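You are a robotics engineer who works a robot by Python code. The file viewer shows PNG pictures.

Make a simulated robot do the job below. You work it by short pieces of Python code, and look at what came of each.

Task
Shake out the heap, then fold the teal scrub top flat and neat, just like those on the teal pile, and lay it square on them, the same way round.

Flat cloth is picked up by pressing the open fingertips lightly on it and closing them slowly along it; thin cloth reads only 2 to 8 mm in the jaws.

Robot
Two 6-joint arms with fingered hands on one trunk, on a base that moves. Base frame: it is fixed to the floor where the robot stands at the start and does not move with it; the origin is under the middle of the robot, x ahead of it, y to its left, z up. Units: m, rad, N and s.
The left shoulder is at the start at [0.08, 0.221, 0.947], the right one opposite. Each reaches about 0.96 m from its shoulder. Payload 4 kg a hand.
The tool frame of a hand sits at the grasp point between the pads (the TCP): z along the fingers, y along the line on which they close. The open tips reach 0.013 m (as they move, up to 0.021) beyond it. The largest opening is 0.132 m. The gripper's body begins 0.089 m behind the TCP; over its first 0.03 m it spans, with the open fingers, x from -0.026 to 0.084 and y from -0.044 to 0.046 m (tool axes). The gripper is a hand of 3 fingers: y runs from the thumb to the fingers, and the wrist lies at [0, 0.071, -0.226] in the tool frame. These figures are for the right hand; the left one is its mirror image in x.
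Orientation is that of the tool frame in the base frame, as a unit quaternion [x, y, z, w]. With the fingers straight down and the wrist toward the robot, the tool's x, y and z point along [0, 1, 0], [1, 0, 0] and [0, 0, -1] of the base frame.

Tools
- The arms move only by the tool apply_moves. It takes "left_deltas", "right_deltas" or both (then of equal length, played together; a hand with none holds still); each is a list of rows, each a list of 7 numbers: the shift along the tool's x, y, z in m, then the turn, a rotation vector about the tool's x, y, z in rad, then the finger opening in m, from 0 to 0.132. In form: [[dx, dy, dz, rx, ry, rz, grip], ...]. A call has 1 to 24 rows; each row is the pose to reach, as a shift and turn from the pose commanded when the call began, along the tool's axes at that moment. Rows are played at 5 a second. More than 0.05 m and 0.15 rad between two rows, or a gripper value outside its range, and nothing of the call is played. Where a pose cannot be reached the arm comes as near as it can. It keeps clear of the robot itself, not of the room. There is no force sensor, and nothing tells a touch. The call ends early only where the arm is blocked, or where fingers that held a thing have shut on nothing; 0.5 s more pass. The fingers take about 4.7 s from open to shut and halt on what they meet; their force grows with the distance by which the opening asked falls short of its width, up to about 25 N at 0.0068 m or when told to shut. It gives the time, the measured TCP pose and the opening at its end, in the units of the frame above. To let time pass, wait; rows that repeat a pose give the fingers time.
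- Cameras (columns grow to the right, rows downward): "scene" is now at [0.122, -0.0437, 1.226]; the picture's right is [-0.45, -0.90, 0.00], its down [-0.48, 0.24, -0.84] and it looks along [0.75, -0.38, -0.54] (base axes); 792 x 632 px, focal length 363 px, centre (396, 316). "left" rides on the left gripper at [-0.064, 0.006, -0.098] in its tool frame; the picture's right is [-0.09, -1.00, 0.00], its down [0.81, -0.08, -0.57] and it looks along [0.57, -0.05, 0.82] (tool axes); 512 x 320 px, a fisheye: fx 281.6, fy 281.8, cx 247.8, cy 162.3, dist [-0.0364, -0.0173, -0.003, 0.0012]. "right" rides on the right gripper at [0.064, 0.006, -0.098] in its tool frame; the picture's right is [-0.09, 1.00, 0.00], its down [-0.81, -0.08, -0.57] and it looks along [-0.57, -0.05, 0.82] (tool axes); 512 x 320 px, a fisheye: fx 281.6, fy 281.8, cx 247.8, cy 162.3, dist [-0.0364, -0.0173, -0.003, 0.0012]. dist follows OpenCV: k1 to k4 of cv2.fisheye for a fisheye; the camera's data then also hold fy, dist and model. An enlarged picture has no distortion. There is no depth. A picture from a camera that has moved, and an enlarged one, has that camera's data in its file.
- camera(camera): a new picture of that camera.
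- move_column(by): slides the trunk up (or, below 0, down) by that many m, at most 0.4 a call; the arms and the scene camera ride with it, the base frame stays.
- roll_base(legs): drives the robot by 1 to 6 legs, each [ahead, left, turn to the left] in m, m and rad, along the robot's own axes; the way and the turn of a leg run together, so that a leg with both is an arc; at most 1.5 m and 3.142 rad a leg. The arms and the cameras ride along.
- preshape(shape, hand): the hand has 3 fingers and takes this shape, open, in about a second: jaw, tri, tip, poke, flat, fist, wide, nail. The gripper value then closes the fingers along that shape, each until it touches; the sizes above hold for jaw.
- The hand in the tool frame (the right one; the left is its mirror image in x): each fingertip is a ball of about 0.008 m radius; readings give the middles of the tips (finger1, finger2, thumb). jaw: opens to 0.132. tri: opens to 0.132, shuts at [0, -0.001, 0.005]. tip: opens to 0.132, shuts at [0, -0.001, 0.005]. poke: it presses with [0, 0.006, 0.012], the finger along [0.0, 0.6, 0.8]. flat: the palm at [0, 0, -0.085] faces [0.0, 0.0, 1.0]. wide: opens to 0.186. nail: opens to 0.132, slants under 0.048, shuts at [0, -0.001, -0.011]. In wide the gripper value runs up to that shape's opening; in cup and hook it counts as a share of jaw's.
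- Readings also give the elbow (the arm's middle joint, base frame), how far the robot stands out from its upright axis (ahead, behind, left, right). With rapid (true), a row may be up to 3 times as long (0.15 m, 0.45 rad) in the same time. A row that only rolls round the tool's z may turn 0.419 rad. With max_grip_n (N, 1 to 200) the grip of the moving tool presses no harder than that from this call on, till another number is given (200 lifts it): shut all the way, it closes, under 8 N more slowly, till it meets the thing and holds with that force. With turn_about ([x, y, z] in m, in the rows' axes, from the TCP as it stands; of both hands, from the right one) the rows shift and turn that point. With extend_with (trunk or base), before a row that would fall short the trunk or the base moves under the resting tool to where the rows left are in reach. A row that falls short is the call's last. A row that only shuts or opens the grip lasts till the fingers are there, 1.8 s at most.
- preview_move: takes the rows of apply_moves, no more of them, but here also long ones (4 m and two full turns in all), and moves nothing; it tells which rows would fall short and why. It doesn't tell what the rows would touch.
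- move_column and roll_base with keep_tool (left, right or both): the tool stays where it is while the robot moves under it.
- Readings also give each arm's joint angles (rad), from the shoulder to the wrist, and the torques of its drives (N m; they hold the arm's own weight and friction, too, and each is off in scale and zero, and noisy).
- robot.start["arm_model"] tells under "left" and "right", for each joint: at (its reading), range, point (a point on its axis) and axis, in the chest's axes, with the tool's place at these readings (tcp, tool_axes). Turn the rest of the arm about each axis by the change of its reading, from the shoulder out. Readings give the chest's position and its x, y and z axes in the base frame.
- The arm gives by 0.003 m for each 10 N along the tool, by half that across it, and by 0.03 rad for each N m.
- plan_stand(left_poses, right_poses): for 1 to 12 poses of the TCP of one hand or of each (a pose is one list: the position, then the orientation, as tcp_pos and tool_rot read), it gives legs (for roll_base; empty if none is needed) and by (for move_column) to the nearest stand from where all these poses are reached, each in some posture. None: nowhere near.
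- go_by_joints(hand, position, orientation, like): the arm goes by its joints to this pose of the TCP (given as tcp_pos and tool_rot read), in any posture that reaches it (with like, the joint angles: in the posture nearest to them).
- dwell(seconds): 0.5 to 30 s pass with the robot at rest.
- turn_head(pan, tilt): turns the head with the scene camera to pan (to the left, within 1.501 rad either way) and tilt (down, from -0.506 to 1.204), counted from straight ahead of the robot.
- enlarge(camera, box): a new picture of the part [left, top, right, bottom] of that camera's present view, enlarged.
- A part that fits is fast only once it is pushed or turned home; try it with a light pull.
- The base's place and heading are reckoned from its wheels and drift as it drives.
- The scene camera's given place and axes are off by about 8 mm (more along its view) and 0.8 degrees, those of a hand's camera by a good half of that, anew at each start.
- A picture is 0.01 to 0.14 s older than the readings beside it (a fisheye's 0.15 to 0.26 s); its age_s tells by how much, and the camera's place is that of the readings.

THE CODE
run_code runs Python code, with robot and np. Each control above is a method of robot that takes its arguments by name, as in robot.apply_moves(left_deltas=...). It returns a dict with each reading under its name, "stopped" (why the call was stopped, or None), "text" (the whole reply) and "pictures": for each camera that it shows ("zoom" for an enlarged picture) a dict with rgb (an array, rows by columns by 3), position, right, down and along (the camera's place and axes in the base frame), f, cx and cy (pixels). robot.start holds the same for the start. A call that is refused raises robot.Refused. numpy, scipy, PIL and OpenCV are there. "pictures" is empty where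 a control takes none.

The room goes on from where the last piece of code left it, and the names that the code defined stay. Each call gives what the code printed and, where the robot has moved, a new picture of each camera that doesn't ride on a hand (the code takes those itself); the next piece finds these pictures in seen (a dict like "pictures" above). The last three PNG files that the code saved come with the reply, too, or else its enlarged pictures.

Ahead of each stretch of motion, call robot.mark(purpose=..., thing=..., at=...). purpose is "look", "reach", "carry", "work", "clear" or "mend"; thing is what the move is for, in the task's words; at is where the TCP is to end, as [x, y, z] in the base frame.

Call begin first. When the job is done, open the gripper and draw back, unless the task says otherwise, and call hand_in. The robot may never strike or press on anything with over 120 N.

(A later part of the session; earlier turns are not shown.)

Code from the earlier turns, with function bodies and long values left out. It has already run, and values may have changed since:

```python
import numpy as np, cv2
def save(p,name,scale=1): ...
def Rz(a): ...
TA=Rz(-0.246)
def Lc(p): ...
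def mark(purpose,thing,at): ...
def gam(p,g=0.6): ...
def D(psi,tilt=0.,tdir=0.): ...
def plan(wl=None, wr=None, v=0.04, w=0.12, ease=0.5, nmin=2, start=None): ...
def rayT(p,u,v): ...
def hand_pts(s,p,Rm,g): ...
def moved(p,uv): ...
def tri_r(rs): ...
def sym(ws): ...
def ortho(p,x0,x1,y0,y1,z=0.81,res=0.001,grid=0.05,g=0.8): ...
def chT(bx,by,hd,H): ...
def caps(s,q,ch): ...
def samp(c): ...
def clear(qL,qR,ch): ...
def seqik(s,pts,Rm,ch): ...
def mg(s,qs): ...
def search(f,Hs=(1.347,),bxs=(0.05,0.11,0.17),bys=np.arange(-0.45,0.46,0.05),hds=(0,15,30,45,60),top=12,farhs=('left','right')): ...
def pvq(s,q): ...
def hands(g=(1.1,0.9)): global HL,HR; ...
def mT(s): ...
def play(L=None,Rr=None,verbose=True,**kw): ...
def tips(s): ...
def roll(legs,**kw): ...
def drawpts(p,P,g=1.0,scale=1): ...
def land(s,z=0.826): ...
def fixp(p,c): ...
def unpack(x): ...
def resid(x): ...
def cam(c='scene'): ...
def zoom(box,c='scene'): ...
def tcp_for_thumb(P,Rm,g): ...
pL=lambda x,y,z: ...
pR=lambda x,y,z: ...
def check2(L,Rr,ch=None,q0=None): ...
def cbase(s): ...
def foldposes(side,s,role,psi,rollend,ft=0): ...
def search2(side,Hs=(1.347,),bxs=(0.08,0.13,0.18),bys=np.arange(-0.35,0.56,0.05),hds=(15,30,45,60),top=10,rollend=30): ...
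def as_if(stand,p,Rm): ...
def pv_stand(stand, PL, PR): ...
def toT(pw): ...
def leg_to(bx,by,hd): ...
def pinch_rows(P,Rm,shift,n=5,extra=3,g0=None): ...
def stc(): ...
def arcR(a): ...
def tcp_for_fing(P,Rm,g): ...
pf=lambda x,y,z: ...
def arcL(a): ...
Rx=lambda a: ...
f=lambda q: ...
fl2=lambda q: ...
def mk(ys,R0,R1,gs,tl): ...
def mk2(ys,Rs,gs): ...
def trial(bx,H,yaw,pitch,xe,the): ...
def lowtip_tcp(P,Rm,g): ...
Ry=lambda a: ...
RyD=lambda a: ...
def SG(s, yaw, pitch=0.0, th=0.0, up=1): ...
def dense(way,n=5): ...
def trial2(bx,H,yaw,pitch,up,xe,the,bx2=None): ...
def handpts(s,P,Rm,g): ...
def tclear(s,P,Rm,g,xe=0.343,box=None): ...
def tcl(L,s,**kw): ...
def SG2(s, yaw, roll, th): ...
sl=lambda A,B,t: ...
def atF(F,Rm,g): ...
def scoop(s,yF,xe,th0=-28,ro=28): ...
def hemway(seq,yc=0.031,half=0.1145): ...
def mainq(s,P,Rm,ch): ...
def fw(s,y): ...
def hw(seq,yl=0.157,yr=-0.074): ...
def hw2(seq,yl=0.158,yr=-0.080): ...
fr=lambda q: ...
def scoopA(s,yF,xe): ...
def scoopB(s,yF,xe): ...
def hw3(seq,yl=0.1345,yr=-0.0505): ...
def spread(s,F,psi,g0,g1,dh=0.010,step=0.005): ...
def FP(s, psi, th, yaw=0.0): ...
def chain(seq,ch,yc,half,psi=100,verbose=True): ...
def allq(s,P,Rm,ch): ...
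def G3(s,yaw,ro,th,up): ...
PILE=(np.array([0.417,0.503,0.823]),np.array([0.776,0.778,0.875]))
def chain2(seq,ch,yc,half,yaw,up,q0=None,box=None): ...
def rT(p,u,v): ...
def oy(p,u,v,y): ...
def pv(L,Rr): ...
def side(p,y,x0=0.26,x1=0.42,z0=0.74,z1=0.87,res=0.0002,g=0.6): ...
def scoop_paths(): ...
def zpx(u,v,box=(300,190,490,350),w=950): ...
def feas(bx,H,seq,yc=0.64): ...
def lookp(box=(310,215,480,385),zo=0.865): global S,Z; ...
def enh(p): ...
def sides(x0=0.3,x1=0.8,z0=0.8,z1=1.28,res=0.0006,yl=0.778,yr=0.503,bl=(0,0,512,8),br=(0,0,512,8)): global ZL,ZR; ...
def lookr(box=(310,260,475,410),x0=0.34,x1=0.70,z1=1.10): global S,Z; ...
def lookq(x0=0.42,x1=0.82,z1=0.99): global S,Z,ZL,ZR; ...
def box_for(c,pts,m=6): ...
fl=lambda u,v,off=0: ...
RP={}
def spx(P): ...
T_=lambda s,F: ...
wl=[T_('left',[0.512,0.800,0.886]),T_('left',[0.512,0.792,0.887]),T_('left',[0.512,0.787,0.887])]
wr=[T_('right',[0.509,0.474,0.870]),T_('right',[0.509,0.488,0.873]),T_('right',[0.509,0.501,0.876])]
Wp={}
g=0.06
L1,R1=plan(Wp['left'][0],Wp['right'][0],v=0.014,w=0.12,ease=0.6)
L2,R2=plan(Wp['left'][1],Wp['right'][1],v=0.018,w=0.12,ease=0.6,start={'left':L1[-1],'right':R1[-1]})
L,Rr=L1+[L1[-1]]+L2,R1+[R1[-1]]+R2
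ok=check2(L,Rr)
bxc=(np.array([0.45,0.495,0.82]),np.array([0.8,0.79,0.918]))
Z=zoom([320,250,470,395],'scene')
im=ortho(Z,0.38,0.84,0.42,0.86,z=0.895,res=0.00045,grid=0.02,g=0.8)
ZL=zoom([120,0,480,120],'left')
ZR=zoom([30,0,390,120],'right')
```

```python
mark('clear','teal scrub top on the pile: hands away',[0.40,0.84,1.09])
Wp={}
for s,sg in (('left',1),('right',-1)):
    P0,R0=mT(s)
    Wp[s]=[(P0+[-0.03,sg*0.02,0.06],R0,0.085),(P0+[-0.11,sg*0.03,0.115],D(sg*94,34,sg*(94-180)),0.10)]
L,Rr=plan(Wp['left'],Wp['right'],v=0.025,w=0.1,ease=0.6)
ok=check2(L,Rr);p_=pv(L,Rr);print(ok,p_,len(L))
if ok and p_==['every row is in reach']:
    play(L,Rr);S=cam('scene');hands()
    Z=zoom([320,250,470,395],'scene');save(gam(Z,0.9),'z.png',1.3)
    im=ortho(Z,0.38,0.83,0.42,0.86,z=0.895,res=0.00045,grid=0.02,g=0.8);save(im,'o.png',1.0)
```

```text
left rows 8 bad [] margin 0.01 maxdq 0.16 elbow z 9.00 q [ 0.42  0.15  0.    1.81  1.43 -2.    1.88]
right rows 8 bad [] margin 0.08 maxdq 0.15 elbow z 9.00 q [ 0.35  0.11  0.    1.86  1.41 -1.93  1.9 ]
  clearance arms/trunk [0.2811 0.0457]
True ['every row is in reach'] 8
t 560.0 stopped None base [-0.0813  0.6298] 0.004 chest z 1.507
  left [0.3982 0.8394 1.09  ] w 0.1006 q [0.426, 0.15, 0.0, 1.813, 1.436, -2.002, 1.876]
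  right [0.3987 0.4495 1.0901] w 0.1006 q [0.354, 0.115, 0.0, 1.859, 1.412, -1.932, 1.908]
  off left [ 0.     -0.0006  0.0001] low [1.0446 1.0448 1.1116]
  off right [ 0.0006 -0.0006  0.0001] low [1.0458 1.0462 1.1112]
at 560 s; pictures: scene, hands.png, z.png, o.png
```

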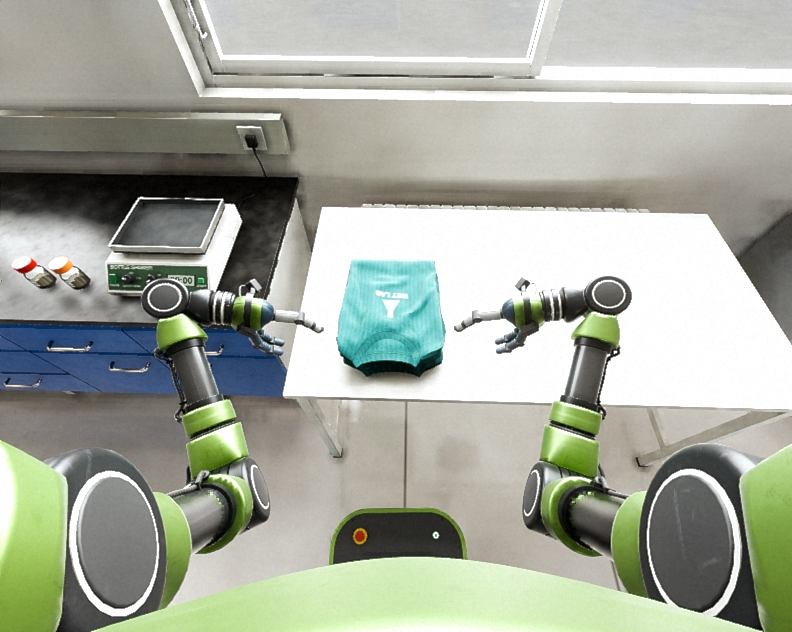

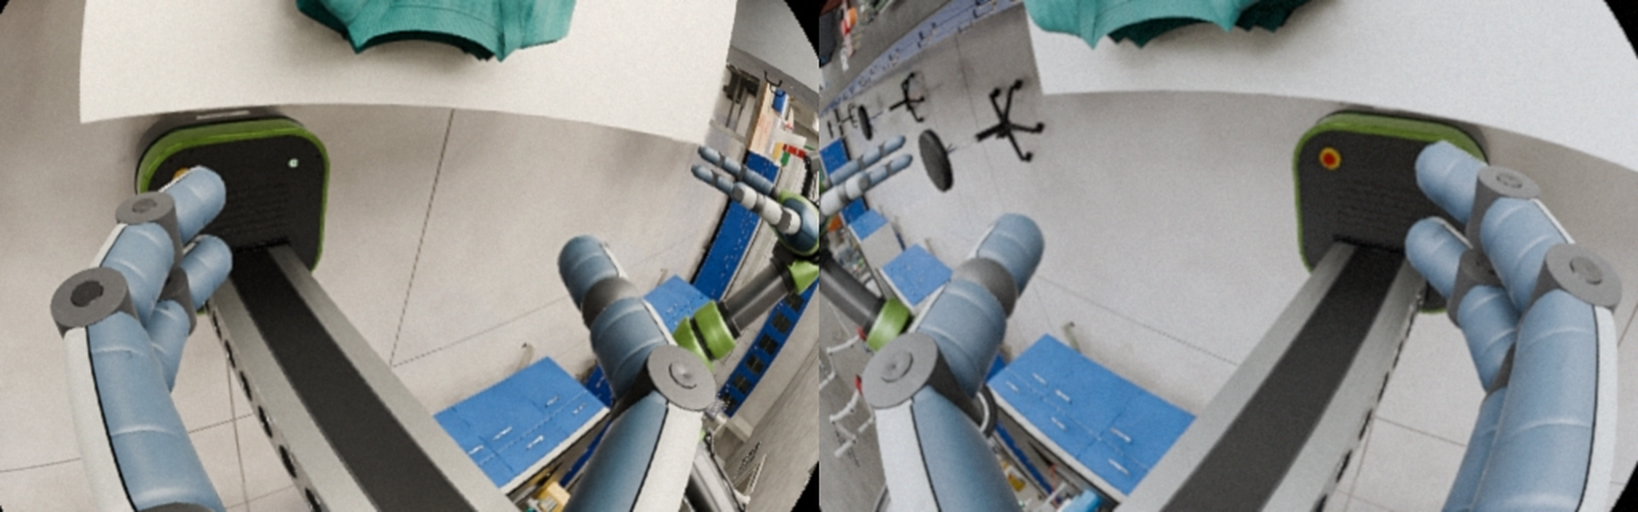

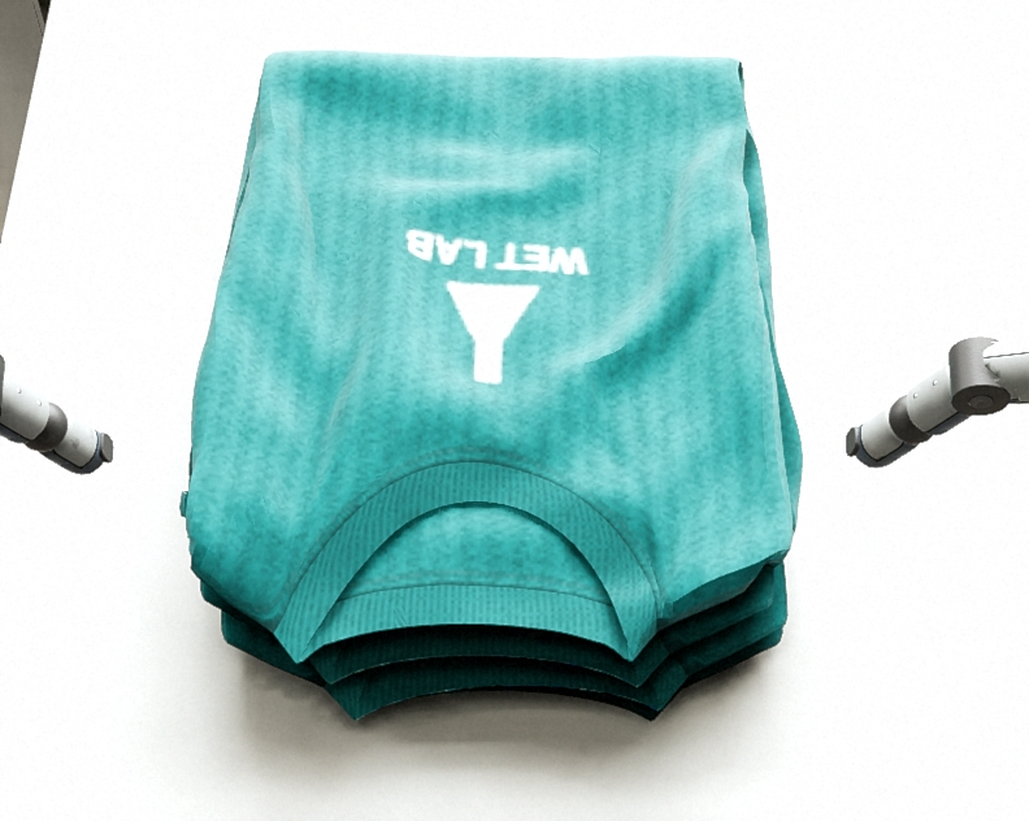

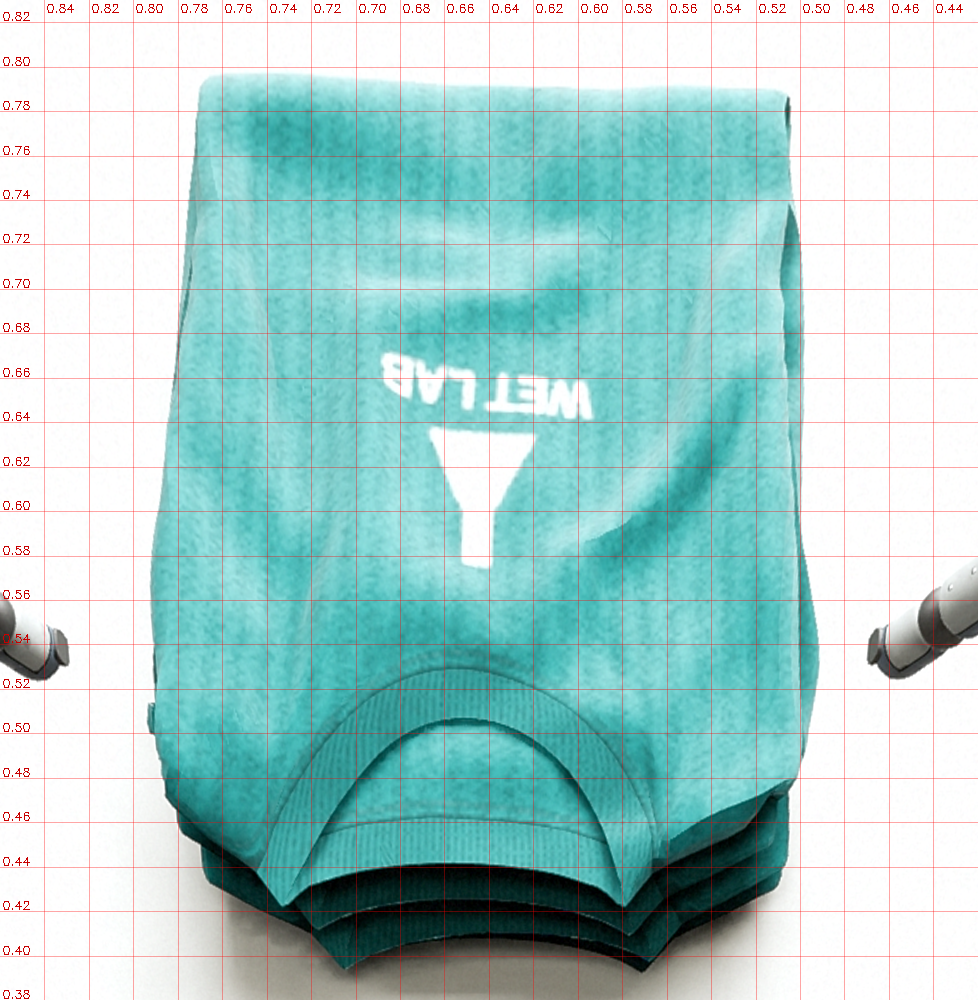

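Request:
hand_in()

```text
Handed in.
```

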